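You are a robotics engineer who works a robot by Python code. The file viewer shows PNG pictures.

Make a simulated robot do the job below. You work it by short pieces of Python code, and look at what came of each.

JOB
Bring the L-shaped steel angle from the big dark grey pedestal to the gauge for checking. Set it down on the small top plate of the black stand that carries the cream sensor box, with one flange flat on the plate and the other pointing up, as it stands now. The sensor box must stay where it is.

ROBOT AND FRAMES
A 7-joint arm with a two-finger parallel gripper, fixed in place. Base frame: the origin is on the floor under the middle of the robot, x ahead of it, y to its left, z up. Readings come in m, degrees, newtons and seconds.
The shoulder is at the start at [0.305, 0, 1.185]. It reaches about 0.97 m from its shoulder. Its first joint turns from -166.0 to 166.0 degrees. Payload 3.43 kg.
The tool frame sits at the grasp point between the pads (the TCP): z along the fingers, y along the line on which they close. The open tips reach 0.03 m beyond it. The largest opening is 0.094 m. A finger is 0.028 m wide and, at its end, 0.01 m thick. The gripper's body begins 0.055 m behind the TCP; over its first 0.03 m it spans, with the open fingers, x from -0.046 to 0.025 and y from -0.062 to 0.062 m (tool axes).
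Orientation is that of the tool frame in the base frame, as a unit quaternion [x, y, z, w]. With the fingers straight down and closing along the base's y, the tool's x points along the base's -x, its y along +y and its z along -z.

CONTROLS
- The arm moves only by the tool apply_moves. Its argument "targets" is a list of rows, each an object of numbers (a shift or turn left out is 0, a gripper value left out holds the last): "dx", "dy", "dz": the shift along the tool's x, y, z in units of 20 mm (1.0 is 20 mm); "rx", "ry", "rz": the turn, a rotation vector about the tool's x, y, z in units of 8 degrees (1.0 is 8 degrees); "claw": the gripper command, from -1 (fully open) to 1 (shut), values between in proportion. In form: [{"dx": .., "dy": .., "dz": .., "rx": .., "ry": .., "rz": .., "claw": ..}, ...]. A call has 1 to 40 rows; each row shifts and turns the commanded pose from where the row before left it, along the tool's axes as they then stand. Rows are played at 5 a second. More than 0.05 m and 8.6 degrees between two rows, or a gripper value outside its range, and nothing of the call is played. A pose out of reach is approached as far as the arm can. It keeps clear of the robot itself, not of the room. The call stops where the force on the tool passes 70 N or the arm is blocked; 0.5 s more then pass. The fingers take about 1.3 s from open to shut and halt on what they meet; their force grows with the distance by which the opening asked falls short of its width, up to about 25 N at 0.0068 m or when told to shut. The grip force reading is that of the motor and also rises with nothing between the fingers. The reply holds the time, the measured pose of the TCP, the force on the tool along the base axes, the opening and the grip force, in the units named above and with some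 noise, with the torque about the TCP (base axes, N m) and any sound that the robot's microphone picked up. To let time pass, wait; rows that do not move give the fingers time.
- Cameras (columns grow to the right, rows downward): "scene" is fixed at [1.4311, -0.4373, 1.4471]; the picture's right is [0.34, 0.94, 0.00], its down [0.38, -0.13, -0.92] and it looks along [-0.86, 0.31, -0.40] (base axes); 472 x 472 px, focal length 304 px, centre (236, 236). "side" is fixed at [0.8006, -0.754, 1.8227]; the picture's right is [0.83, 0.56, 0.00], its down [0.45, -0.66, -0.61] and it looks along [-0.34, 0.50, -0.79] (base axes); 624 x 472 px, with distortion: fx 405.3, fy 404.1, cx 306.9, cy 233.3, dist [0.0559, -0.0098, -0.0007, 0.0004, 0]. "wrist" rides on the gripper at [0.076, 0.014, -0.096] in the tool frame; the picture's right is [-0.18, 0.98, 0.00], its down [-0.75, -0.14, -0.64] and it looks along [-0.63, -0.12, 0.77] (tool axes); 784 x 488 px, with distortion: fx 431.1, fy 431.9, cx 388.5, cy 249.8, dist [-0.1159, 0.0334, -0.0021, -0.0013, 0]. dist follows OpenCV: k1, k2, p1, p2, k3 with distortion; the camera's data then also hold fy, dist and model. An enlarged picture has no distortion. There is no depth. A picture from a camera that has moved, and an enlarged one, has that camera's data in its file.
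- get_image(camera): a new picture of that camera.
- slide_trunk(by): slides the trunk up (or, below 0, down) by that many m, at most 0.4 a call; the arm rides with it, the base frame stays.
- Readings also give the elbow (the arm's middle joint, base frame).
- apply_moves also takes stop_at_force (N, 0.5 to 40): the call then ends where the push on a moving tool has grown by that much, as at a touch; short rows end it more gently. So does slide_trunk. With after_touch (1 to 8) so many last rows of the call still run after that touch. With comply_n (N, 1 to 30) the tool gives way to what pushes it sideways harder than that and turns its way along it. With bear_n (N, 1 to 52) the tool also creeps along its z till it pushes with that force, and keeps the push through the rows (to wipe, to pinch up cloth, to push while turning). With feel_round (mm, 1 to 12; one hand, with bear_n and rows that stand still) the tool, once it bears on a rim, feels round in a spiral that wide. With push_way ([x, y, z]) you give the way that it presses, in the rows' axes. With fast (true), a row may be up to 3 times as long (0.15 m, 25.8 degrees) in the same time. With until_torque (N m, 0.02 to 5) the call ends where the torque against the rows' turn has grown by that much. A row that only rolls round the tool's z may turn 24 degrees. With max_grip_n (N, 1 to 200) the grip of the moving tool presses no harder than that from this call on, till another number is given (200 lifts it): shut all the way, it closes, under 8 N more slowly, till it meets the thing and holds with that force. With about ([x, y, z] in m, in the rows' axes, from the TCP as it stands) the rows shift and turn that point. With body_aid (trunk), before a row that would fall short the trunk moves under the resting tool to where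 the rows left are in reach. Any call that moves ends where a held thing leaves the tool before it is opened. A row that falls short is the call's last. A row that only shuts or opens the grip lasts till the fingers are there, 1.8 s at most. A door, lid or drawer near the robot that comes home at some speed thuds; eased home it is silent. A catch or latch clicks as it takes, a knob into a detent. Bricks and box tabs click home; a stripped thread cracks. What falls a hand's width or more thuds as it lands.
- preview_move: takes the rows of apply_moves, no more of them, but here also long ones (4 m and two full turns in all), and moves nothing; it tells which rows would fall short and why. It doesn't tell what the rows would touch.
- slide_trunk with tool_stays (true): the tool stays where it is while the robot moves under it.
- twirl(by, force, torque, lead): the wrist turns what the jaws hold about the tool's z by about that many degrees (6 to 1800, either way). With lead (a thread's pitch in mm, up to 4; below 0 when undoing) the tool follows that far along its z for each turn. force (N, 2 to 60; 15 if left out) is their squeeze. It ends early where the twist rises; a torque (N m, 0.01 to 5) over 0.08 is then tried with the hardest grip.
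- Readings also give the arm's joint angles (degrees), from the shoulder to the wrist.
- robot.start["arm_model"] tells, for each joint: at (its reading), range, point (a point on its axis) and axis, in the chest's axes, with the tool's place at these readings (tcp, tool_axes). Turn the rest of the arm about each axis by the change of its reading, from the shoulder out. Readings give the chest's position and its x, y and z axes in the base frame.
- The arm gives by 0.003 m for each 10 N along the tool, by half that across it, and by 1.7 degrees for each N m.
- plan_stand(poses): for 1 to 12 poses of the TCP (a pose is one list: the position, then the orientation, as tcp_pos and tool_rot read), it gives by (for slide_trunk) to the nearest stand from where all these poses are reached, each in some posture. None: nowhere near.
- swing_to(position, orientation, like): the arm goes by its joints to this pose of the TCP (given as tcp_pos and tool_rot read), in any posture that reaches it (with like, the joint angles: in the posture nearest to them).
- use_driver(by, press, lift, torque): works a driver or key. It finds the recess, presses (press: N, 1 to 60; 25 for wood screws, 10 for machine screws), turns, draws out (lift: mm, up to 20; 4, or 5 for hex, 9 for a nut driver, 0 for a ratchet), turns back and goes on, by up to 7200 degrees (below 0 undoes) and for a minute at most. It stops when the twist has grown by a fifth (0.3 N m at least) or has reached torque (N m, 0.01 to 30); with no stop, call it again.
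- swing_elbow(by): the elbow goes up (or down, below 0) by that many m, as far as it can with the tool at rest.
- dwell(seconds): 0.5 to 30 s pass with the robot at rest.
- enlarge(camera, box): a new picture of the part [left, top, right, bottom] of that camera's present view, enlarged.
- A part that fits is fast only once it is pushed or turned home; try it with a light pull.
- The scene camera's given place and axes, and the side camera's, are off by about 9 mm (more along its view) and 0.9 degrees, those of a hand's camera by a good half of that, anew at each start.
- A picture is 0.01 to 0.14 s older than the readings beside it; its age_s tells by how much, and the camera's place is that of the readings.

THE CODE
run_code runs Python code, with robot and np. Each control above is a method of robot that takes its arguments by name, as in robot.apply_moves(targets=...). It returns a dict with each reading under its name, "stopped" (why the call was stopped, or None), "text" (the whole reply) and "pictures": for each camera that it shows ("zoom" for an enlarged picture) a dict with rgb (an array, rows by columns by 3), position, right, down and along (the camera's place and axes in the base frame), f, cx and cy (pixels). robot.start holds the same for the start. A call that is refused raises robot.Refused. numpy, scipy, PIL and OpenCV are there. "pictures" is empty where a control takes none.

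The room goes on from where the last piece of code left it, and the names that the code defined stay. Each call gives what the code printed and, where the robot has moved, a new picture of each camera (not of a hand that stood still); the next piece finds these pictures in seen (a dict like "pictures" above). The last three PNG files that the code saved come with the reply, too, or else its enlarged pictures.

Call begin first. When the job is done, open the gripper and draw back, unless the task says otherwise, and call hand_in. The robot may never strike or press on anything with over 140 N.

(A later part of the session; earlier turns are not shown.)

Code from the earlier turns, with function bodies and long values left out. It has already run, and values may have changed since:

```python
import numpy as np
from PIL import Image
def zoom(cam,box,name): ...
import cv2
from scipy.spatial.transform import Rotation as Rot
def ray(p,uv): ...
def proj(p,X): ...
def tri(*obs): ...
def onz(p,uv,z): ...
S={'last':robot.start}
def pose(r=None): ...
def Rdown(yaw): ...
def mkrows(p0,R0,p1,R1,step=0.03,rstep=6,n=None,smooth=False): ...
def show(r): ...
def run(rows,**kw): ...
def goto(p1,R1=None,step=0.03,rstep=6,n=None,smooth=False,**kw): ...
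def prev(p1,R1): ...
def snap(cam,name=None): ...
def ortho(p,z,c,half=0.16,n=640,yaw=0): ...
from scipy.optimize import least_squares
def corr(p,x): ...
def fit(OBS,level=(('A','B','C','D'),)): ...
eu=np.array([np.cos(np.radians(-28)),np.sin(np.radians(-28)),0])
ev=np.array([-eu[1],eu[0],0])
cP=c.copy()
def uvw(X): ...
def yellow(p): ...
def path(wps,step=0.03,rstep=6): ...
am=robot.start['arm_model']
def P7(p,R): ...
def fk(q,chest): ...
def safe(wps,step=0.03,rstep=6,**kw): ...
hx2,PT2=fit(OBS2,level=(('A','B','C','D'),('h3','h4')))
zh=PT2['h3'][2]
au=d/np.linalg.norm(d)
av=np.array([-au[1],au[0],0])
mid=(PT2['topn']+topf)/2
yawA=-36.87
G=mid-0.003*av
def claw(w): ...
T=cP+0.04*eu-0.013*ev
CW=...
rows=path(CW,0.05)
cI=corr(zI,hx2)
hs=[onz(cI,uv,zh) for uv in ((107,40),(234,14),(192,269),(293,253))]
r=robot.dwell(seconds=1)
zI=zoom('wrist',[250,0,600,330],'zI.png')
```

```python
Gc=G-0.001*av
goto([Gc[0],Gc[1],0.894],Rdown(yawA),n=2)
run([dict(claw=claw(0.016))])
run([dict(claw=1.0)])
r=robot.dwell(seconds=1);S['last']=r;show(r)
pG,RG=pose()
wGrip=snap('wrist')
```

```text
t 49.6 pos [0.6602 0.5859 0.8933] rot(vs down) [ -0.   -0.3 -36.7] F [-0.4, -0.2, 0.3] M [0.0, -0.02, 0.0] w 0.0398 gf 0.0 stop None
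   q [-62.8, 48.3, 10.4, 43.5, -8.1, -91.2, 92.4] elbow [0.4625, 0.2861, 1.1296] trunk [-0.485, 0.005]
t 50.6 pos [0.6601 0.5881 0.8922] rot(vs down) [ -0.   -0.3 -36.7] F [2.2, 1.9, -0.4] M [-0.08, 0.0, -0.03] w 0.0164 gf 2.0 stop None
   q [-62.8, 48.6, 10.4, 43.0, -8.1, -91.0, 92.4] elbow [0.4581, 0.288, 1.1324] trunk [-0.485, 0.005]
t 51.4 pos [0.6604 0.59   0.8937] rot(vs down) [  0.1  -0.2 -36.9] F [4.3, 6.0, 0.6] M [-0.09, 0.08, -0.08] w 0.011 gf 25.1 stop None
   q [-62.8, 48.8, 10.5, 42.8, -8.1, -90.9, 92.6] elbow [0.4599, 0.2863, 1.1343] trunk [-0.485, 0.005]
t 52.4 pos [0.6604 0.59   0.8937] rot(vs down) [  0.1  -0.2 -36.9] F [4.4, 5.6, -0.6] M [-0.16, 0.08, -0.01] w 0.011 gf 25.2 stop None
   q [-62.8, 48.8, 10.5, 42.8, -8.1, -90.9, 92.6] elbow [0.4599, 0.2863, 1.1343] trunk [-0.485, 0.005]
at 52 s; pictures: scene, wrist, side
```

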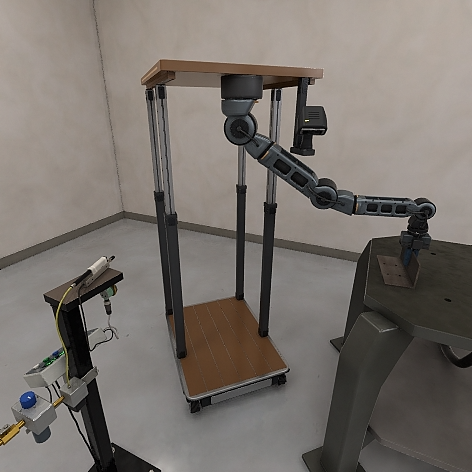

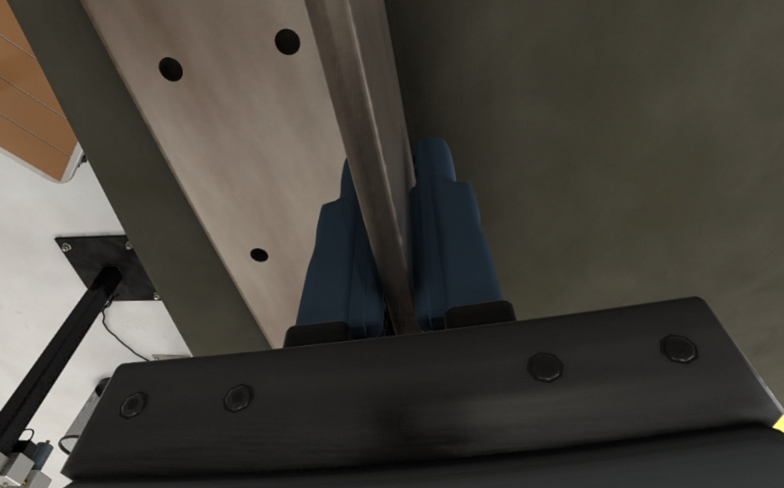

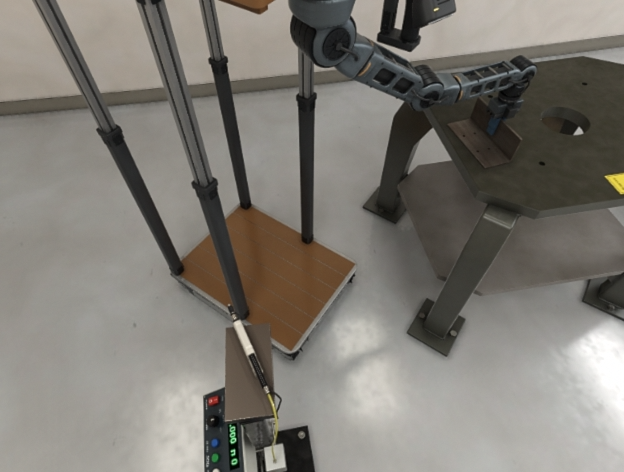

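```python
def rel(d,n=1,rv=(0,0,0),**kw):
    # base-frame shift d and base-frame turn rv (deg), relative to the commanded pose
    p0,R0=pose()
    R1=Rot.from_rotvec(np.radians(rv))*R0
    return run(mkrows(p0,R0,p0+np.array(d,float),R1,n=n),**kw)
def rest(s=0.6):
    r=robot.dwell(seconds=s);S['last']=r;show(r);return r
rel(0.0015*av);rest()
for i in range(4):
    rel([0,0,0.004],n=3);rest()
w1=snap('wrist')
zJ=zoom('scene',[360,200,450,300],'zJ.png')
```

```text
t 52.9 pos [0.6604 0.59   0.8937] rot(vs down) [  0.1  -0.2 -36.9] F [-1.8, 0.9, 2.1] M [-0.06, -0.02, -0.05] w 0.011 gf 24.9 stop None
   q [-62.7, 48.9, 10.4, 42.4, -8.1, -90.7, 92.6] elbow [0.4622, 0.292, 1.1343] trunk [-0.485, 0.005]
t 53.5 pos [0.6604 0.59   0.8937] rot(vs down) [  0.1  -0.2 -36.9] F [-2.5, -0.3, 3.3] M [0.01, -0.02, -0.06] w 0.011 gf 25.3 stop None
   q [-62.7, 48.9, 10.4, 42.4, -8.1, -90.7, 92.6] elbow [0.4622, 0.292, 1.1343] trunk [-0.485, 0.005]
t 54.2 pos [0.6604 0.59   0.8937] rot(vs down) [  0.1  -0.2 -36.9] F [1.9, 2.4, -6.9] M [-0.06, 0.02, -0.04] w 0.011 gf 24.9 stop None
   q [-62.8, 48.7, 10.5, 42.8, -8.1, -91.0, 92.6] elbow [0.4619, 0.2896, 1.1346] trunk [-0.485, 0.005]
t 54.8 pos [0.6604 0.59   0.8937] rot(vs down) [  0.1  -0.2 -36.9] F [3.1, 2.3, -7.8] M [-0.04, 0.01, -0.06] w 0.011 gf 25.4 stop None
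   q [-62.8, 48.7, 10.5, 42.9, -8.1, -91.0, 92.6] elbow [0.4619, 0.2896, 1.1346] trunk [-0.485, 0.005]
t 55.6 pos [0.6596 0.5872 0.8929] rot(vs down) [  0.1  -0.3 -36.8] F [1.3, -1.3, -14.0] M [0.32, -0.06, -0.04] w 0.011 gf 25.0 stop None
   q [-62.9, 48.4, 10.4, 43.5, -8.1, -91.3, 92.5] elbow [0.4624, 0.2862, 1.131] trunk [-0.485, 0.005]
t 56.2 pos [0.6595 0.5877 0.8931] rot(vs down) [  0.1  -0.3 -36.7] F [1.0, -1.6, -18.0] M [0.04, 0.06, 0.1] w 0.011 gf 25.1 stop None
   q [-62.9, 48.4, 10.4, 43.5, -8.1, -91.3, 92.4] elbow [0.4597, 0.2883, 1.1288] trunk [-0.485, 0.005]
t 57.1 pos [0.6608 0.5886 0.8981] rot(vs down) [  0.5  -0.2 -36.6] F [0.7, 1.0, -20.8] M [0.26, -0.13, 0.01] w 0.011 gf 25.5 stop None
   q [-63.0, 48.0, 10.4, 44.9, -8.0, -91.8, 92.4] elbow [0.4598, 0.2864, 1.1327] trunk [-0.485, 0.005]
t 57.7 pos [0.6608 0.5886 0.898 ] rot(vs down) [  0.4  -0.2 -36.6] F [0.4, -0.3, -21.3] M [0.18, -0.12, 0.03] w 0.011 gf 25.3 stop None
   q [-63.0, 48.1, 10.4, 44.8, -8.0, -91.8, 92.4] elbow [0.4565, 0.2884, 1.1294] trunk [-0.485, 0.005]
t 58.7 pos [0.6611 0.5876 0.9025] rot(vs down) [  0.7  -0.1 -36.8] F [1.0, 1.6, -20.1] M [0.29, -0.12, 0.01] w 0.0109 gf 24.0 stop None
   q [-63.1, 47.7, 10.4, 46.4, -8.0, -92.7, 92.3] elbow [0.4628, 0.2841, 1.1264] trunk [-0.485, 0.005]
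t 59.3 pos [0.6608 0.5875 0.9025] rot(vs down) [  0.5  -0.3 -36.7] F [0.3, 0.9, -19.8] M [0.22, -0.15, 0.03] w 0.011 gf 24.7 stop None
   q [-63.1, 47.8, 10.4, 46.2, -8.0, -92.8, 92.3] elbow [0.4586, 0.2863, 1.1282] trunk [-0.485, 0.005]
at 59 s; pictures: scene, wrist, side, zJ.png
```

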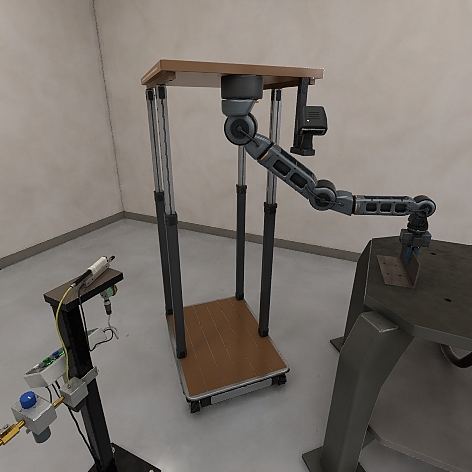

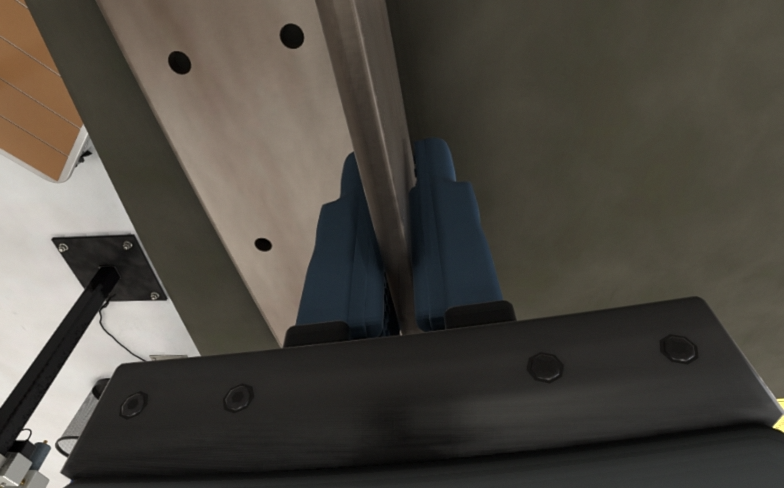

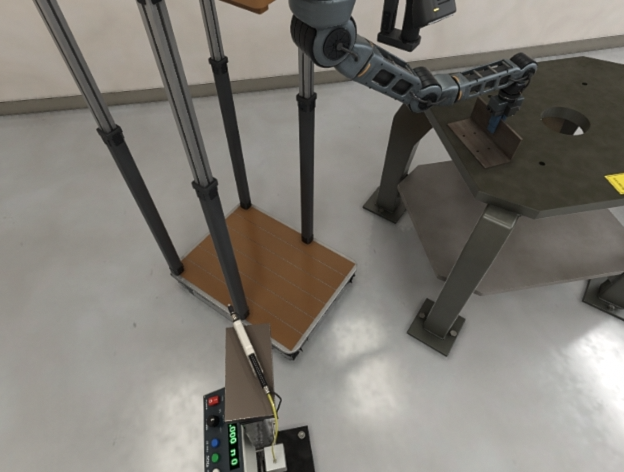

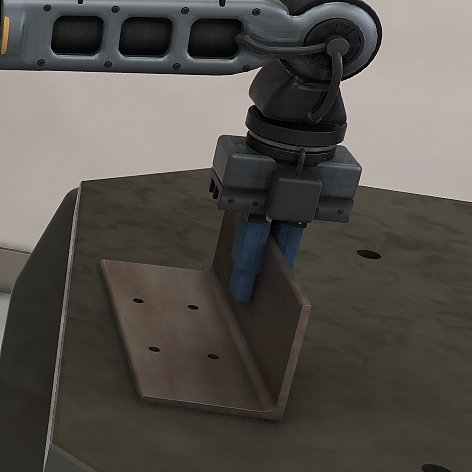

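```python
# angle model: origin at top outer edge middle; axes au, av, z
HM=np.array([[-0.0453,-0.0815,-0.0958],[-0.0451,-0.0358,-0.0958],[0.0462,-0.0815,-0.0958]])
R_A0=Rot.from_matrix(np.stack([au,av,[0,0,1]],1))
def holes(p,guess):
    g=cv2.cvtColor(p['rgb'],cv2.COLOR_RGB2GRAY).astype(float);out=[]
    for u,v in guess:
        u,v=int(u),int(v);w=22
        y0,x0=max(v-w,0),max(u-w,0)
        s=g[y0:v+w,x0:u+w];th=0.5*np.median(s)
        n,lab,stt,cen=cv2.connectedComponentsWithStats((s<th).astype(np.uint8))
        best=min([i for i in range(1,n) if stt[i,4]>40],key=lambda i:np.hypot(cen[i,0]+x0-u,cen[i,1]+y0-v))
        out.append(cen[best]+[x0,y0])
    return np.array(out)
def apose(p,guess,Rg=None,pg=None):
    uv=holes(p,guess);cp=corr(p,hx2)
    Rg=Rg or R_A0;pg=mid if pg is None else pg
    f=lambda x:(proj(cp,(Rg*Rot.from_rotvec(x[3:])).apply(HM)+pg+x[:3])-uv).ravel()
    s=least_squares(f,np.zeros(6),x_scale=0.01)
    return uv,pg+s.x[:3],Rg*Rot.from_rotvec(s.x[3:])
uv0,pa,Ra=apose(wGrip,[(170,69),(287,41),(259,255)]);print(uv0,pa-mid,(R_A0.inv()*Ra).as_rotvec(degrees=True))
uv1,pa,Ra=apose(w1,[(179,62),(291,36),(263,244)]);print(uv1,pa-mid,(R_A0.inv()*Ra).as_rotvec(degrees=True))
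uv=uv1
for i in range(3):
    rel([0,0,0.004],n=3);rest()
    w=snap('wrist');uv,pa,Ra=apose(w,uv);print(uv.ravel().round(1),pa-mid,(R_A0.inv()*Ra).as_rotvec(degrees=True))
zJ=zoom('scene',[360,200,450,300],'zJ.png')
```

```text
[[170.3683  68.7646]
 [286.9413  41.4521]
 [258.8371 254.6348]] [-0.0009 -0.0011  0.0009] [-0.5718 -0.3108  0.1962]
[[179.1025  62.255 ]
 [291.4421  35.8755]
 [262.9012 244.0872]] [-0.0025 -0.0008  0.0028] [ 0.0378 -0.2021  0.4092]
t 60.2 pos [0.6607 0.5869 0.906 ] rot(vs down) [  0.3  -0.3 -36.8] F [-1.1, 0.1, -20.0] M [0.18, -0.12, -0.04] w 0.011 gf 24.5 stop None
   q [-63.1, 47.9, 10.4, 46.4, -8.0, -93.3, 92.3] elbow [0.4586, 0.2871, 1.1314] trunk [-0.485, 0.005]
t 60.8 pos [0.6607 0.587  0.9059] rot(vs down) [  0.3  -0.3 -36.8] F [-0.5, -0.1, -20.8] M [0.15, -0.06, 0.0] w 0.011 gf 25.1 stop None
   q [-63.1, 48.0, 10.4, 46.3, -8.0, -93.3, 92.3] elbow [0.4594, 0.2864, 1.1277] trunk [-0.485, 0.005]
[182.7  59.2 293.3  33.1 264.3 239.3] [-0.0025 -0.0001  0.0017] [-0.3854 -0.1448  0.2409]
t 61.7 pos [0.6603 0.5878 0.9106] rot(vs down) [  0.3  -0.3 -36.7] F [0.9, -0.5, -20.4] M [0.12, -0.18, 0.0] w 0.0111 gf 25.3 stop None
   q [-63.2, 47.8, 10.4, 47.3, -8.0, -94.0, 92.2] elbow [0.4564, 0.2862, 1.1299] trunk [-0.485, 0.005]
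t 62.3 pos [0.6603 0.5878 0.9105] rot(vs down) [  0.3  -0.3 -36.7] F [0.8, 0.5, -20.2] M [0.11, -0.11, 0.05] w 0.011 gf 25.0 stop None
   q [-63.2, 47.9, 10.4, 47.0, -8.0, -94.0, 92.2] elbow [0.4574, 0.2877, 1.1297] trunk [-0.485, 0.005]
[186.6  56.6 295.1  31.1 266.1 234.9] [-0.002  -0.0011  0.0013] [-0.1615 -0.2593  0.5001]
t 63.1 pos [0.6618 0.5891 0.912 ] rot(vs down) [  0.6  -0.3 -36.8] F [1.1, -0.5, -21.5] M [0.21, -0.11, 0.0] w 0.0106 gf 25.3 stop None
   q [-63.2, 47.9, 10.4, 47.6, -8.0, -94.3, 92.2] elbow [0.4565, 0.2853, 1.1301] trunk [-0.485, 0.005]
t 63.7 pos [0.6616 0.5892 0.9122] rot(vs down) [  0.5  -0.3 -36.7] F [0.3, -0.9, -20.8] M [0.22, -0.15, 0.0] w 0.011 gf 25.1 stop None
   q [-63.2, 47.9, 10.4, 47.5, -8.0, -94.3, 92.2] elbow [0.458, 0.2875, 1.1293] trunk [-0.485, 0.005]
[189.5  54.4 296.9  29.1 267.5 231.4] [-0.0018  0.0003  0.0022] [-0.4182 -0.267   0.4015]
at 64 s; pictures: scene, wrist, side, zJ.png
```

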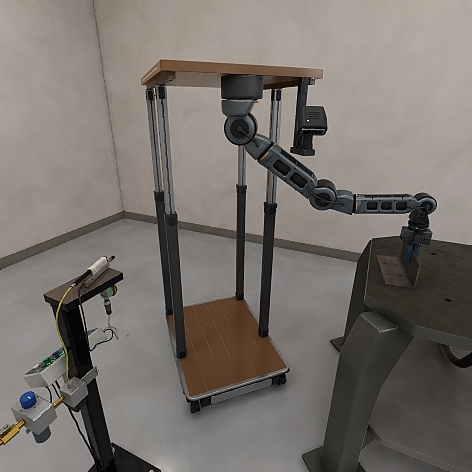

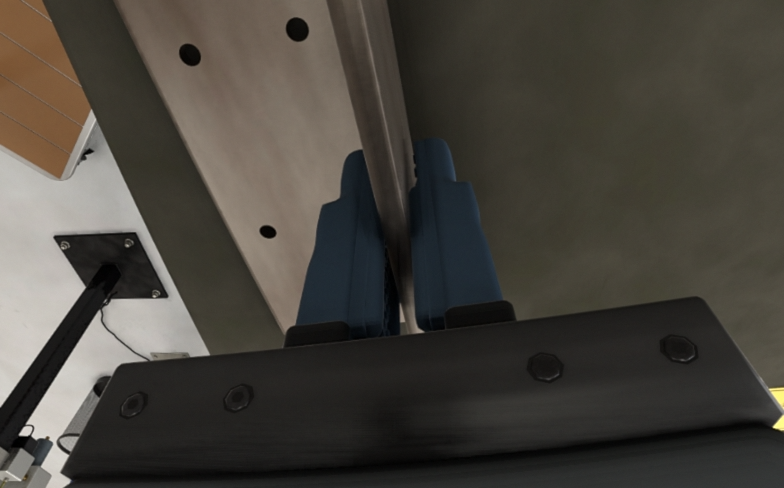

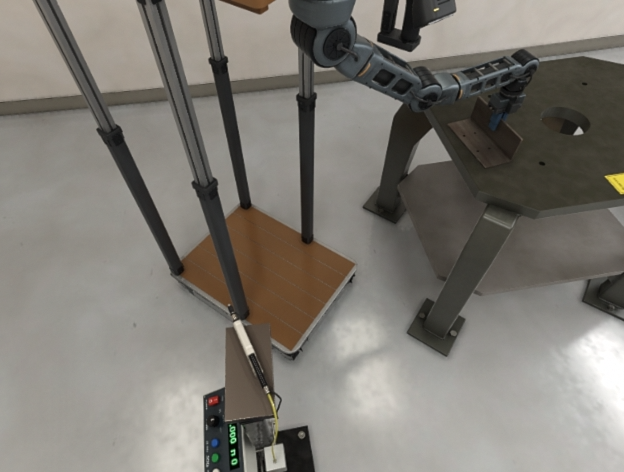

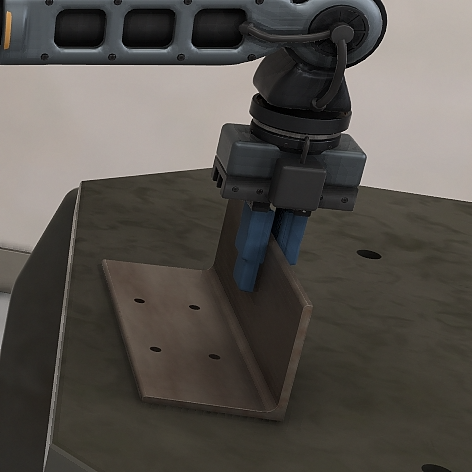

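```python
zK=zoom('wrist',[300,120,500,345],'zK.png')
im=zK['rgb'].astype(float);Image.fromarray((255*(im/255)**0.55).astype(np.uint8)).save('zK.png')
zL=zoom('scene',[395,225,435,275],'zL.png')
zM=zoom('side',[465,80,535,150],'zM.png')
```

```text
at 64 s; pictures: zK.png, zL.png, zM.png
```

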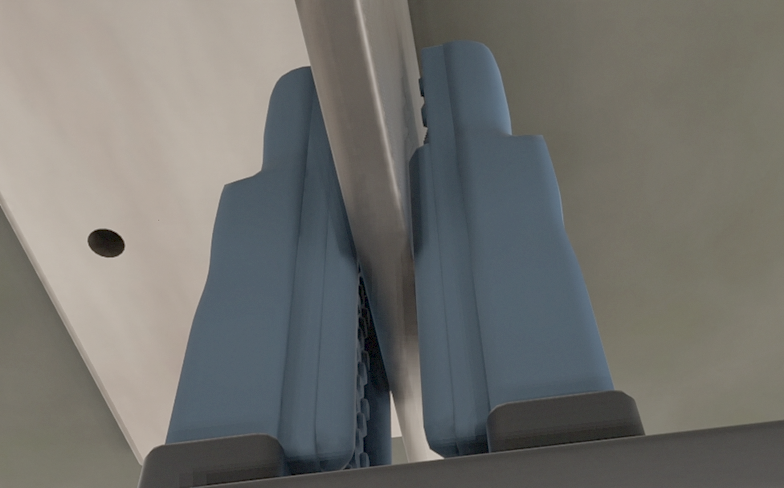

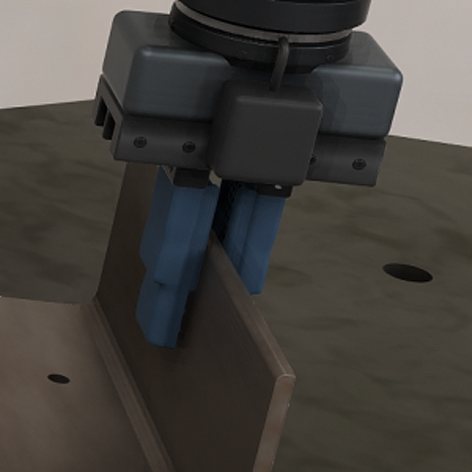

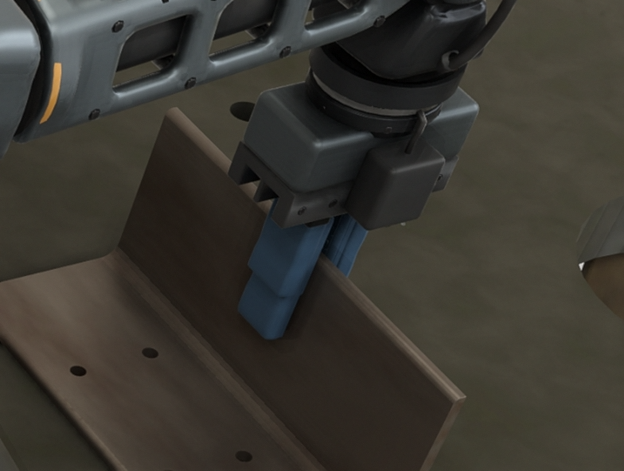

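```python
for i in range(6):
    rel([0,0,0.003],n=3);r=rest()
    w=snap('wrist');uv,pa,Ra=apose(w,uv);print('   ',uv.ravel().round(1),pa-mid,(R_A0.inv()*Ra).as_rotvec(degrees=True))
    if r['grip_width']<0.008: break
zK=zoom('wrist',[300,120,500,345],'zK.png')
im=zK['rgb'].astype(float);Image.fromarray((255*(im/255)**0.55).astype(np.uint8)).save('zK.png')
```

```text
t 64.5 pos [0.6604 0.5887 0.9159] rot(vs down) [  0.5  -0.3 -36.7] F [-1.6, 0.9, -20.5] M [0.19, -0.16, -0.01] w 0.0109 gf 24.6 stop None
   q [-63.2, 47.9, 10.4, 48.0, -8.0, -94.7, 92.2] elbow [0.458, 0.2875, 1.1293] trunk [-0.485, 0.005]
t 65.1 pos [0.6605 0.5886 0.916 ] rot(vs down) [  0.5  -0.3 -36.8] F [-1.4, 2.1, -20.4] M [0.18, -0.15, 0.01] w 0.011 gf 25.4 stop None
   q [-63.2, 48.0, 10.4, 48.0, -8.0, -94.8, 92.2] elbow [0.458, 0.2875, 1.1293] trunk [-0.485, 0.005]
    [192.3  52.3 298.3  27.3 268.8 227.9] [-0.0014  0.0005  0.0018] [-0.4555 -0.1913  0.3738]
t 65.9 pos [0.6613 0.5874 0.9197] rot(vs down) [  0.6  -0.4 -36.8] F [0.0, 1.4, -20.3] M [0.23, -0.2, -0.02] w 0.0109 gf 24.9 stop None
   q [-63.2, 47.8, 10.4, 48.7, -8.0, -95.3, 92.1] elbow [0.4583, 0.2863, 1.1291] trunk [-0.485, 0.005]
t 66.5 pos [0.6612 0.5877 0.9198] rot(vs down) [  0.5  -0.3 -36.7] F [1.6, -0.7, -21.2] M [0.22, -0.18, 0.02] w 0.0109 gf 25.1 stop None
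   q [-63.2, 48.0, 10.4, 48.4, -8.0, -95.3, 92.1] elbow [0.4562, 0.2866, 1.1284] trunk [-0.485, 0.005]
    [195.5  49.8 300.   25.3 270.5 224.1] [-0.0006 -0.0007  0.0006] [-0.1305 -0.3017  0.3446]
t 67.6 pos [0.6605 0.5884 0.9221] rot(vs down) [  0.3  -0.3 -36.7] F [-0.4, -0.9, -20.5] M [0.14, -0.15, -0.04] w 0.0105 gf 25.2 stop None
   q [-63.3, 47.9, 10.4, 49.2, -8.0, -96.1, 92.1] elbow [0.4595, 0.2893, 1.1307] trunk [-0.485, 0.005]
t 68.2 pos [0.6607 0.5886 0.9219] rot(vs down) [  0.5  -0.2 -36.7] F [-0.6, 1.6, -20.8] M [0.19, -0.14, 0.01] w 0.0109 gf 25.2 stop None
   q [-63.3, 47.8, 10.4, 49.3, -8.0, -96.0, 92.1] elbow [0.4574, 0.2873, 1.1305] trunk [-0.485, 0.005]
    [199.   47.5 302.2  23.3 272.4 220.3] [-0.0019 -0.0008  0.002 ] [-0.0364 -0.2035  0.4249]
t 69.1 pos [0.6622 0.5881 0.9256] rot(vs down) [  0.4  -0.2 -36.7] F [-0.2, 0.4, -20.3] M [0.19, -0.09, 0.03] w 0.0108 gf 25.3 stop None
   q [-63.3, 47.8, 10.4, 49.7, -8.0, -96.4, 92.0] elbow [0.4574, 0.2873, 1.1305] trunk [-0.485, 0.005]
t 69.7 pos [0.6622 0.5882 0.9255] rot(vs down) [  0.4  -0.2 -36.7] F [0.3, -1.1, -20.5] M [0.17, -0.11, 0.01] w 0.011 gf 24.9 stop None
   q [-63.3, 47.9, 10.4, 49.7, -8.0, -96.4, 92.0] elbow [0.4574, 0.2873, 1.1305] trunk [-0.485, 0.005]
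    [202.9  45.3 304.9  21.8 274.6 217.2] [-0.0006  0.001   0.0019] [ 0.5836 -0.19    0.401 ]
t 70.3 pos [0.6602 0.5873 0.9278] rot(vs down) [  0.4  -0.2 -36.7] F [1.2, -0.9, -21.1] M [0.16, -0.11, 0.03] w 0.0109 gf 25.8 stop None
   q [-63.3, 47.9, 10.4, 50.0, -8.0, -96.8, 92.0] elbow [0.4579, 0.2884, 1.1277] trunk [-0.485, 0.005]
t 70.9 pos [0.6601 0.5873 0.9278] rot(vs down) [  0.3  -0.1 -36.7] F [0.4, -0.8, -20.8] M [0.13, -0.08, 0.03] w 0.011 gf 25.4 stop None
   q [-63.3, 47.9, 10.4, 49.9, -8.0, -96.9, 92.0] elbow [0.4579, 0.2884, 1.1277] trunk [-0.485, 0.005]
    [207.2  43.2 307.9  20.2 277.4 214.1] [-0.0012  0.0001  0.0038] [ 1.1051 -0.2799  0.3197]
t 71.9 pos [0.6606 0.5882 0.9321] rot(vs down) [  0.3  -0.3 -36.7] F [-1.6, -0.1, -20.9] M [0.13, -0.08, -0.04] w 0.0108 gf 24.7 stop None
   q [-63.4, 48.0, 10.3, 50.3, -8.0, -97.4, 92.1] elbow [0.4579, 0.2884, 1.1277] trunk [-0.485, 0.005]
t 72.5 pos [0.6607 0.5883 0.9322] rot(vs down) [  0.3  -0.1 -36.7] F [-0.7, -0.6, -21.9] M [0.08, -0.1, -0.03] w 0.0108 gf 25.0 stop None
   q [-63.3, 48.0, 10.4, 50.3, -8.0, -97.4, 92.1] elbow [0.458, 0.289, 1.1302] trunk [-0.485, 0.005]
    [214.5  40.1 313.9  17.8 282.3 209.9] [-0.0033 -0.0006  0.0056] [ 1.9685 -0.3267  0.377 ]
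at 72 s; pictures: scene, wrist, side, zK.png
```

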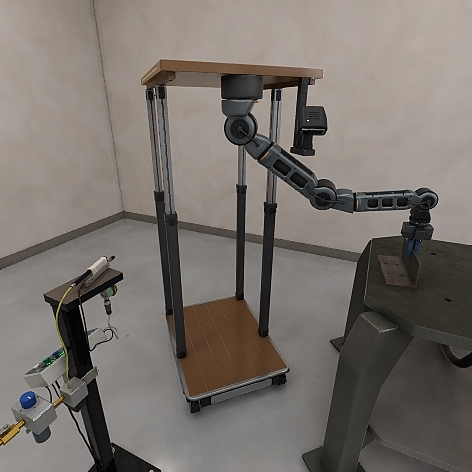

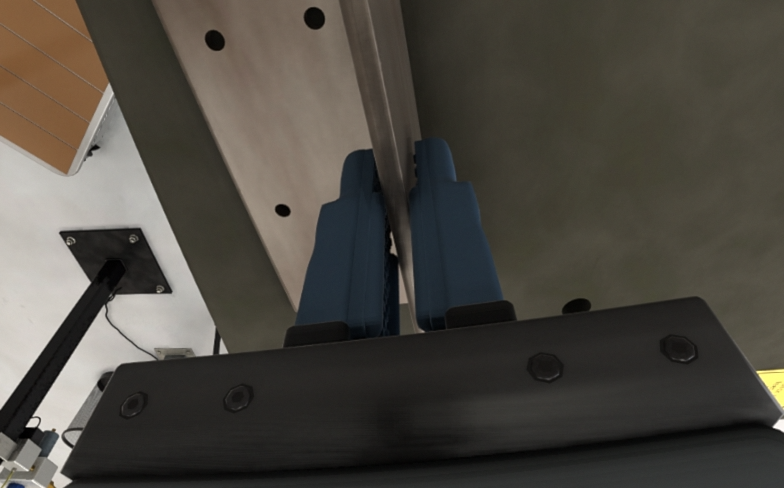

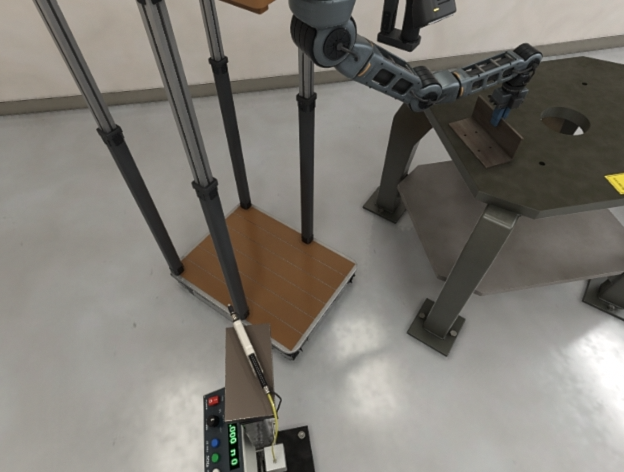

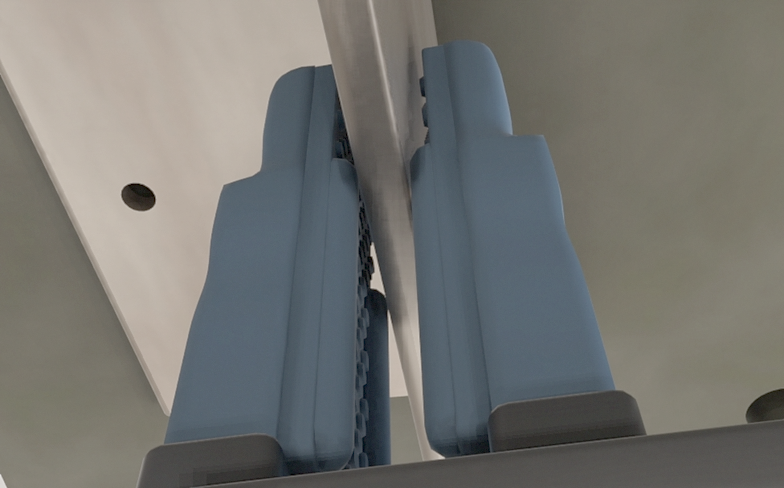

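```python
pT,RT=pose()
cK=corr(zK,hx2)
def toolpt(p,uv,axis,val,pT,RT):
    o,d=ray(p,uv);o=RT.inv().apply(o-pT);d=RT.inv().apply(d)
    return o+d*(val-o[axis])/d[axis]
for n,u in (('R tip',(422,48)),('R rail end',(427,146)),('R rail full',(410,165)),('L tip',(331,66)),('L rail end',(337,159)),('L rail full',(356,175)),('R outer tip',(490,50)),('R step',(512,135)),('R step out',(543,137)),('R root',(612,390))):
    print(n,toolpt(cK,u,0,0.012,pT,RT))
rel([0,0,-0.005],n=4);rest()
rel([0,0,-0.004],n=4);rest()
run([dict(claw=claw(0.03))]);rest()
w=snap('wrist');uv,pa,Ra=apose(w,uv);print('   ',uv.ravel().round(1),pa-mid,(R_A0.inv()*Ra).as_rotvec(degrees=True))
```

```text
R tip [0.012  0.0041 0.0409]
R rail end [0.012  0.0036 0.0114]
R rail full [0.012  0.0012 0.0074]
L tip [ 0.012  -0.0106  0.0399]
L rail end [ 0.012  -0.0088  0.0117]
L rail full [ 0.012  -0.0061  0.007 ]
R outer tip [0.012  0.0145 0.0363]
R step [0.012  0.015  0.0109]
R step out [0.012  0.0188 0.0093]
R root [ 0.012   0.0188 -0.0361]
t 73.7 pos [0.6611 0.588  0.9279] rot(vs down) [  0.2  -0.2 -36.7] F [0.4, 1.1, -16.7] M [-0.01, 0.0, 0.03] w 0.0111 gf 24.4 stop None
   q [-63.2, 48.3, 10.3, 49.3, -8.0, -96.7, 92.0] elbow [0.4574, 0.2881, 1.1302] trunk [-0.485, 0.005]
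t 74.3 pos [0.6611 0.5879 0.9279] rot(vs down) [  0.2  -0.2 -36.7] F [1.0, 2.0, -16.2] M [0.03, -0.03, 0.01] w 0.0111 gf 25.2 stop None
   q [-63.2, 48.3, 10.3, 49.3, -8.0, -96.7, 92.0] elbow [0.4574, 0.2881, 1.1302] trunk [-0.485, 0.005]
t 75.1 pos [0.6611 0.5886 0.9266] rot(vs down) [  0.1  -0.2 -36.7] F [2.0, 0.6, -10.9] M [-0.04, -0.02, 0.03] w 0.0111 gf 25.1 stop None
   q [-63.2, 48.4, 10.3, 48.8, -8.0, -96.5, 92.1] elbow [0.4625, 0.285, 1.1298] trunk [-0.485, 0.005]
t 75.7 pos [0.6611 0.5886 0.9266] rot(vs down) [  0.1  -0.2 -36.7] F [1.9, 1.6, -10.6] M [-0.05, -0.04, 0.03] w 0.0111 gf 25.4 stop None
   q [-63.2, 48.4, 10.3, 48.8, -8.0, -96.5, 92.1] elbow [0.46, 0.2918, 1.1312] trunk [-0.485, 0.005]
t 77.4 pos [0.6611 0.5891 0.928 ] rot(vs down) [  0.   -0.1 -36.7] F [-0.2, -0.2, -0.1] M [0.01, -0.01, 0.02] w 0.0298 gf 0.1 stop None
   q [-63.2, 48.7, 10.3, 48.3, -8.0, -96.2, 92.1] elbow [0.4556, 0.2892, 1.1332] trunk [-0.485, 0.005]
t 78.0 pos [0.6608 0.5883 0.9261] rot(vs down) [ -0.1  -0.1 -36.7] F [0.5, 0.2, -0.1] M [0.02, -0.01, -0.02] w 0.0298 gf 0.0 stop None
   q [-63.2, 48.6, 10.3, 48.2, -8.0, -96.2, 92.1] elbow [0.4599, 0.2893, 1.1323] trunk [-0.485, 0.005]
    [201.5  46.  302.1  22.3 272.8 215.9] [-0.0012 -0.0006  0.0011] [-0.9406 -0.3747  0.4439]
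at 78 s; pictures: scene, wrist, side
```

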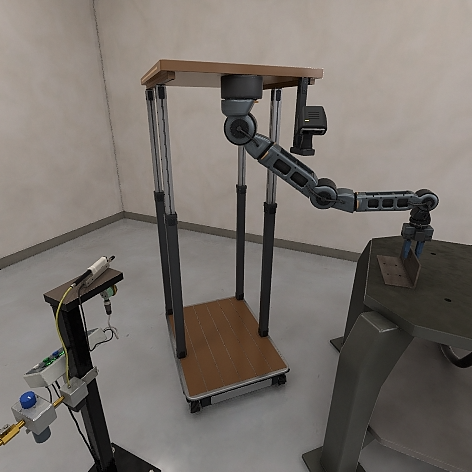

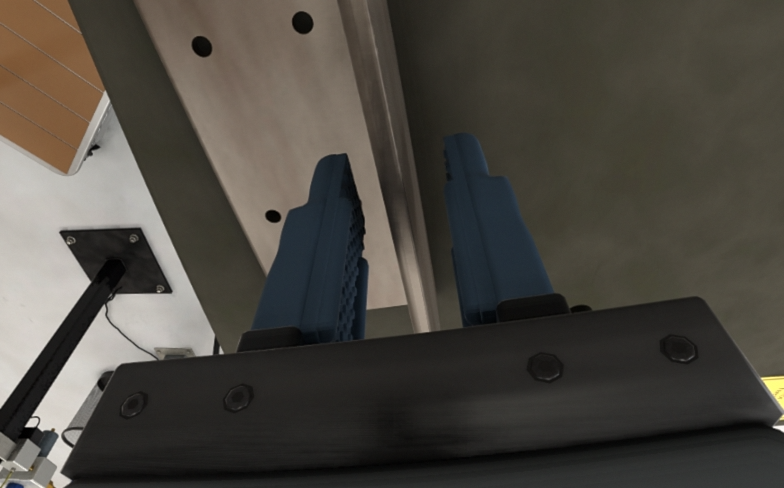

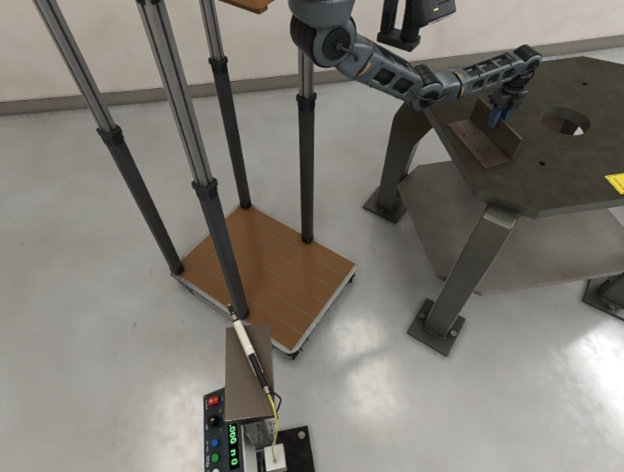

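```python
p,_=pose();rel([0,0,0.937-p[2]],n=3);rest()
run([dict(claw=claw(0.014))]);run([dict(claw=1.0)],max_grip_n=200);rest()
zK=zoom('wrist',[300,120,500,345],'zK.png')
im=zK['rgb'].astype(float);Image.fromarray((255*(im/255)**0.55).astype(np.uint8)).save('zK.png')
```

```text
t 79.2 pos [0.6586 0.5898 0.9401] rot(vs down) [ -0.1  -0.1 -36.7] F [-0.5, 0.4, -0.1] M [-0.02, -0.02, -0.02] w 0.0298 gf 0.0 stop None
   q [-63.4, 48.5, 10.3, 50.7, -8.0, -98.5, 92.0] elbow [0.4614, 0.2914, 1.1324] trunk [-0.485, 0.005]
t 79.8 pos [0.6589 0.5898 0.9403] rot(vs down) [ -0.1  -0.1 -36.7] F [-0.2, 0.0, 0.1] M [0.01, 0.01, 0.03] w 0.0298 gf 0.1 stop None
   q [-63.4, 48.5, 10.3, 50.7, -8.0, -98.5, 92.0] elbow [0.4614, 0.2914, 1.1324] trunk [-0.485, 0.005]
t 80.5 pos [0.6598 0.5889 0.9399] rot(vs down) [ -0.1  -0.1 -36.7] F [-0.1, -0.5, -0.2] M [-0.01, -0.04, 0.01] w 0.014 gf 0.0 stop None
   q [-63.3, 48.7, 10.3, 50.4, -8.0, -98.5, 92.0] elbow [0.4602, 0.2908, 1.1314] trunk [-0.485, 0.005]
t 81.3 pos [0.6597 0.589  0.9397] rot(vs down) [  0.1  -0.2 -36.7] F [1.7, 0.8, -0.3] M [-0.01, 0.02, 0.01] w 0.006 gf 25.0 stop None
   q [-63.3, 48.6, 10.3, 50.6, -8.0, -98.4, 91.9] elbow [0.4586, 0.2917, 1.1319] trunk [-0.485, 0.005]
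t 81.9 pos [0.6597 0.589  0.9397] rot(vs down) [  0.1  -0.2 -36.7] F [2.3, 1.0, -0.5] M [-0.05, 0.01, 0.04] w 0.006 gf 25.1 stop None
   q [-63.3, 48.6, 10.3, 50.6, -8.0, -98.4, 91.9] elbow [0.4586, 0.2917, 1.1319] trunk [-0.485, 0.005]
at 82 s; pictures: scene, wrist, side, zK.png
```

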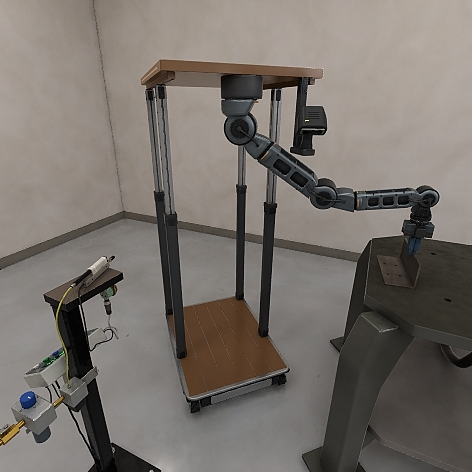

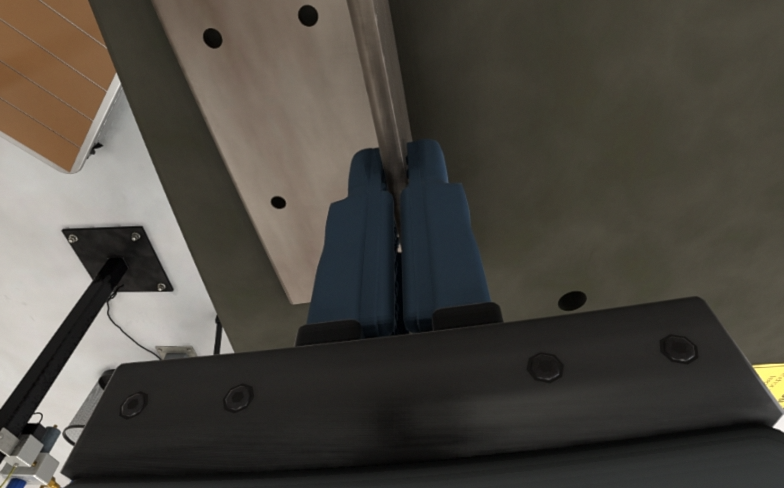

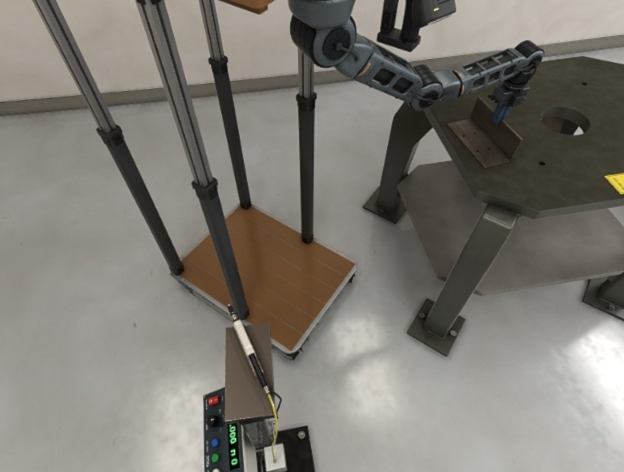

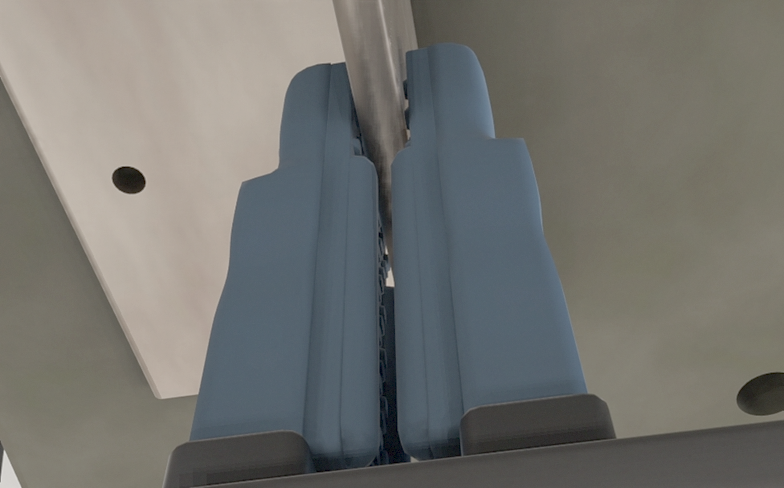

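```python
z0=pose()[0][2]
for i in range(8):
    r=rel([0,0,-0.002],n=1)
    if r['ft_force'][2]>31 or z0-r['tcp_pos'][2]>0.004: break
k=i+1
r=rest(0.5)
Fz=r['ft_force'][2]
rel([0,0,Fz*0.00033],n=3);rest()
```

```text
t 82.3 pos [0.6597 0.589  0.9397] rot(vs down) [  0.1  -0.2 -36.7] F [0.2, 2.3, 1.7] M [-0.03, -0.02, -0.04] w 0.006 gf 25.0 stop None
   q [-63.3, 48.6, 10.3, 50.6, -8.0, -98.4, 91.9] elbow [0.4613, 0.2928, 1.1309] trunk [-0.485, 0.005]
t 82.7 pos [0.6597 0.589  0.9397] rot(vs down) [  0.1  -0.2 -36.7] F [-1.5, 2.1, 6.8] M [-0.05, 0.07, -0.01] w 0.006 gf 24.6 stop None
   q [-63.3, 48.6, 10.3, 50.4, -8.0, -98.3, 91.9] elbow [0.457, 0.289, 1.1322] trunk [-0.485, 0.005]
t 83.1 pos [0.6597 0.589  0.9397] rot(vs down) [  0.1  -0.2 -36.7] F [0.6, -1.3, 11.6] M [-0.13, 0.08, 0.04] w 0.006 gf 25.4 stop None
   q [-63.3, 48.7, 10.3, 50.3, -8.0, -98.2, 91.9] elbow [0.457, 0.289, 1.1322] trunk [-0.485, 0.005]
t 83.5 pos [0.6597 0.589  0.9397] rot(vs down) [  0.1  -0.2 -36.7] F [-3.2, -2.5, 14.7] M [-0.17, 0.1, 0.06] w 0.006 gf 24.7 stop None
   q [-63.2, 48.8, 10.3, 50.1, -8.0, -98.2, 92.0] elbow [0.4608, 0.2913, 1.1332] trunk [-0.485, 0.005]
t 83.9 pos [0.6597 0.589  0.9397] rot(vs down) [  0.1  -0.2 -36.7] F [-1.0, -3.8, 18.8] M [-0.21, 0.1, 0.06] w 0.006 gf 24.8 stop None
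   q [-63.2, 48.8, 10.3, 49.9, -8.0, -98.1, 92.0] elbow [0.4608, 0.2913, 1.1332] trunk [-0.485, 0.005]
t 84.4 pos [0.6597 0.5881 0.9396] rot(vs down) [  0.1  -0.2 -36.7] F [-1.6, -3.2, 21.3] M [-0.15, 0.13, -0.03] w 0.0059 gf 25.3 stop None
   q [-63.2, 48.9, 10.3, 49.7, -8.0, -98.0, 92.0] elbow [0.4608, 0.2913, 1.1332] trunk [-0.485, 0.005]
t 84.8 pos [0.6613 0.5887 0.9365] rot(vs down) [  0.1  -0.2 -36.7] F [-1.7, -4.0, 21.4] M [-0.21, 0.14, 0.01] w 0.006 gf 25.6 stop None
   q [-63.2, 48.8, 10.3, 49.5, -8.0, -97.6, 92.0] elbow [0.4608, 0.2913, 1.1332] trunk [-0.485, 0.005]
t 85.4 pos [0.6612 0.5896 0.9341] rot(vs down) [  0.1  -0.2 -36.7] F [-2.9, -3.4, 21.6] M [-0.08, 0.09, -0.04] w 0.0059 gf 25.4 stop None
   q [-63.2, 48.8, 10.3, 49.1, -7.9, -97.4, 92.0] elbow [0.4608, 0.2913, 1.1332] trunk [-0.485, 0.005]
t 85.9 pos [0.6612 0.5896 0.934 ] rot(vs down) [  0.1  -0.2 -36.7] F [-4.7, -2.8, 20.6] M [-0.15, 0.12, 0.0] w 0.006 gf 24.7 stop None
   q [-63.2, 48.8, 10.3, 49.2, -7.9, -97.4, 92.0] elbow [0.4608, 0.2913, 1.1332] trunk [-0.485, 0.005]
t 86.6 pos [0.6612 0.5896 0.934 ] rot(vs down) [  0.1  -0.2 -36.7] F [0.4, -0.9, 7.2] M [-0.07, 0.09, 0.02] w 0.006 gf 25.0 stop None
   q [-63.2, 48.6, 10.3, 49.6, -7.9, -97.6, 92.0] elbow [0.4595, 0.2905, 1.1316] trunk [-0.485, 0.005]
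t 87.2 pos [0.6612 0.5896 0.934 ] rot(vs down) [  0.1  -0.2 -36.7] F [1.1, 0.5, 8.1] M [-0.08, 0.08, 0.03] w 0.006 gf 24.5 stop None
   q [-63.2, 48.6, 10.3, 49.7, -7.9, -97.6, 92.0] elbow [0.4595, 0.2905, 1.1316] trunk [-0.485, 0.005]
at 87 s; pictures: scene, wrist, side
```

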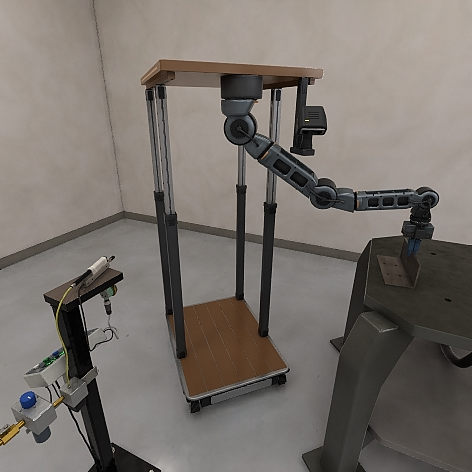

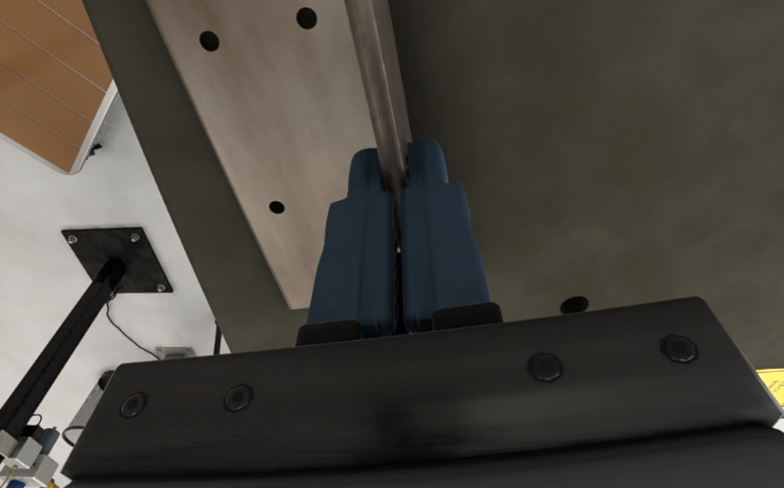

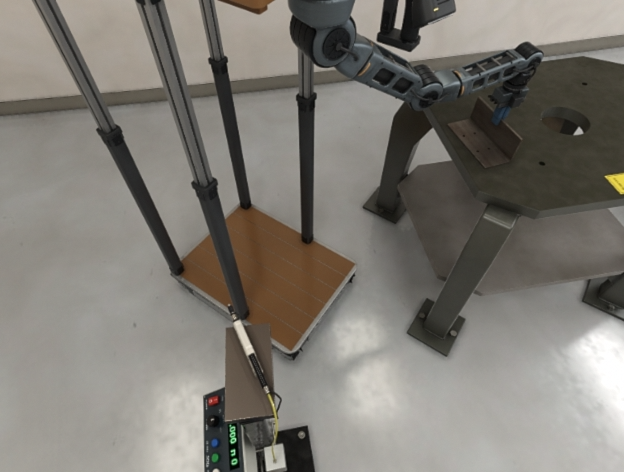

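```python
rel([0,0,0.002],n=1)
run([dict(claw=claw(0.03))]);rest()
w=snap('wrist');uv,pa,Ra=apose(w,uv);print('   ',uv.ravel().round(1),pa-mid,(R_A0.inv()*Ra).as_rotvec(degrees=True))
# angle frame: origin = heel (outer corner) at mid length; x along length, y toward heel side, z up the upright flange
def Rang(psi,th): return Rot.from_euler('z',psi,degrees=True)*Rot.from_euler('x',th,degrees=True)
def grip_tf(phi,depth,xo):
    return np.array([xo,-0.0032,0.102-depth]),Rot.from_euler('y',-phi,degrees=True)*Rdown(0)
def toolpose(heel,psi,th,g):
    R=Rang(psi,th);return np.array(heel)+R.apply(g[0]),R*g[1]
rng=np.array(am['range'])
def ik(p,R,chest,q0,wq=0.0005):
    def f(q):
        a,b,_=fk(q,chest);return np.r_[(a-p)*10,(b*R.inv()).as_rotvec(),(q-q0)*wq*0.1]
    s=least_squares(f,np.clip(q0,rng[:,0]+1,rng[:,1]-1),bounds=(rng[:,0],rng[:,1]))
    a,b,pts=fk(s.x,chest);return s.x.round(0),round(float(np.linalg.norm(a-p)),4),pts[3],pts[5]
A_,D_=PT2['A'],PT2['D'];dAD=(D_-A_);dAD[2]=0;dAD/=np.linalg.norm(dAD);nAD=np.array([-dAD[1],dAD[0],0])
psiAD=np.degrees(np.arctan2(dAD[1],dAD[0]));print(psiAD)
def landheel(cc,d,th,up=0):
    return A_+cc*dAD+Rang(psiAD,th).apply([0,d,0])+[0,0,up]
for phi,depth in ((12,0.044),(16,0.04),(20,0.036)):
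    g=grip_tf(phi,depth,0.005)
    for th in (50,44,0):
        p,R=toolpose(landheel(0.165,0.022,th),psiAD,th,g)
        print(phi,th,p,R.apply([0,0,1]),ik(p,R,np.array([0.3065,0,1.2]),np.array([60,80,60,50,-90,-90,-60.])))
```

```text
t 87.6 pos [0.6612 0.5896 0.934 ] rot(vs down) [  0.1  -0.2 -36.7] F [-0.3, 2.8, 2.9] M [0.01, 0.03, 0.02] w 0.006 gf 25.4 stop None
   q [-63.2, 48.6, 10.3, 49.8, -7.9, -97.7, 92.0] elbow [0.4595, 0.2905, 1.1316] trunk [-0.485, 0.005]
t 88.6 pos [0.6611 0.5884 0.9326] rot(vs down) [  0.   -0.1 -36.7] F [0.5, -0.2, -0.2] M [0.0, -0.01, 0.06] w 0.0304 gf 0.1 stop None
   q [-63.2, 48.5, 10.3, 49.7, -7.9, -97.6, 91.9] elbow [0.457, 0.2914, 1.1306] trunk [-0.485, 0.005]
t 89.2 pos [0.6611 0.5885 0.9325] rot(vs down) [  0.   -0.1 -36.7] F [-0.6, 1.1, -0.1] M [-0.02, 0.0, -0.01] w 0.0304 gf 0.1 stop None
   q [-63.2, 48.5, 10.3, 49.6, -7.9, -97.5, 91.9] elbow [0.457, 0.2914, 1.1306] trunk [-0.485, 0.005]
    [208.3  39.5 306.5  16.5 276.4 207.5] [-0.0016  0.0001  0.0004] [-0.8784 -0.3816  0.4878]
-48.117686668027424
12 50 [ 0.5007 -0.6923  0.9878] [ 0.6967  0.3454 -0.6287] (array([  81.,   85.,   99.,   12.,  -52., -106.,  -34.]), 0.0013, array([ 0.3324, -0.4007,  1.1573]), array([ 0.3567, -0.7571,  1.1181]))
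12 44 [ 0.5048 -0.6886  0.9909] [ 0.6447  0.2988 -0.7036] (array([  72.,   87.,   98.,   28.,  -58., -108.,  -42.]), 0.0, array([ 0.3935, -0.3933,  1.1731]), array([ 0.3727, -0.75  ,  1.1351]))
12 0 [ 0.5388 -0.6582  0.9941] [ 0.1388 -0.1548 -0.9781] (array([ 39.,  82.,  78.,  72., -68., -92., -60.]), 0.0, array([ 0.5925, -0.2795,  1.1506]), array([ 0.5103, -0.6266,  1.1946]))
16 50 [ 0.4984 -0.6944  0.9904] [ 0.7323  0.2864 -0.6179] (array([  76.,   86.,  102.,   24.,  -54., -108.,  -40.]), 0.0, array([ 0.3675, -0.3975,  1.1642]), array([ 0.3483, -0.7532,  1.117 ]))
16 44 [ 0.5028 -0.6905  0.9938] [ 0.6812  0.2406 -0.6915] (array([  68.,   88.,  100.,   37.,  -57., -108.,  -47.]), 0.0, array([ 0.4178, -0.3874,  1.1786]), array([ 0.3632, -0.7399,  1.1355]))
16 0 [ 0.5388 -0.6582  0.9981] [ 0.184  -0.2052 -0.9613] (array([ 38.,  82.,  79.,  76., -65., -91., -63.]), 0.0, array([ 0.5984, -0.2733,  1.1501]), array([ 0.5011, -0.6162,  1.1952]))
20 50 [ 0.4961 -0.6964  0.9929] [ 0.7643  0.2259 -0.604 ] (array([  71.,   87.,  103.,   35.,  -54., -108.,  -44.]), 0.0, array([ 0.3967, -0.3924,  1.172 ]), array([ 0.3395, -0.7429,  1.1168]))
20 44 [ 0.5007 -0.6923  0.9966] [ 0.7143  0.1811 -0.676 ] (array([  66.,   88.,  101.,   44.,  -57., -108.,  -49.]), 0.0, array([ 0.434 , -0.3825,  1.1833]), array([ 0.3543, -0.7296,  1.1352]))
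20 0 [ 0.5388 -0.6582  1.0021] [ 0.2283 -0.2546 -0.9397] (array([ 36.,  82.,  80.,  79., -62., -90., -65.]), 0.0, array([ 0.6035, -0.2675,  1.1494]), array([ 0.492 , -0.6061,  1.1948]))
at 89 s; pictures: scene, wrist, side
```

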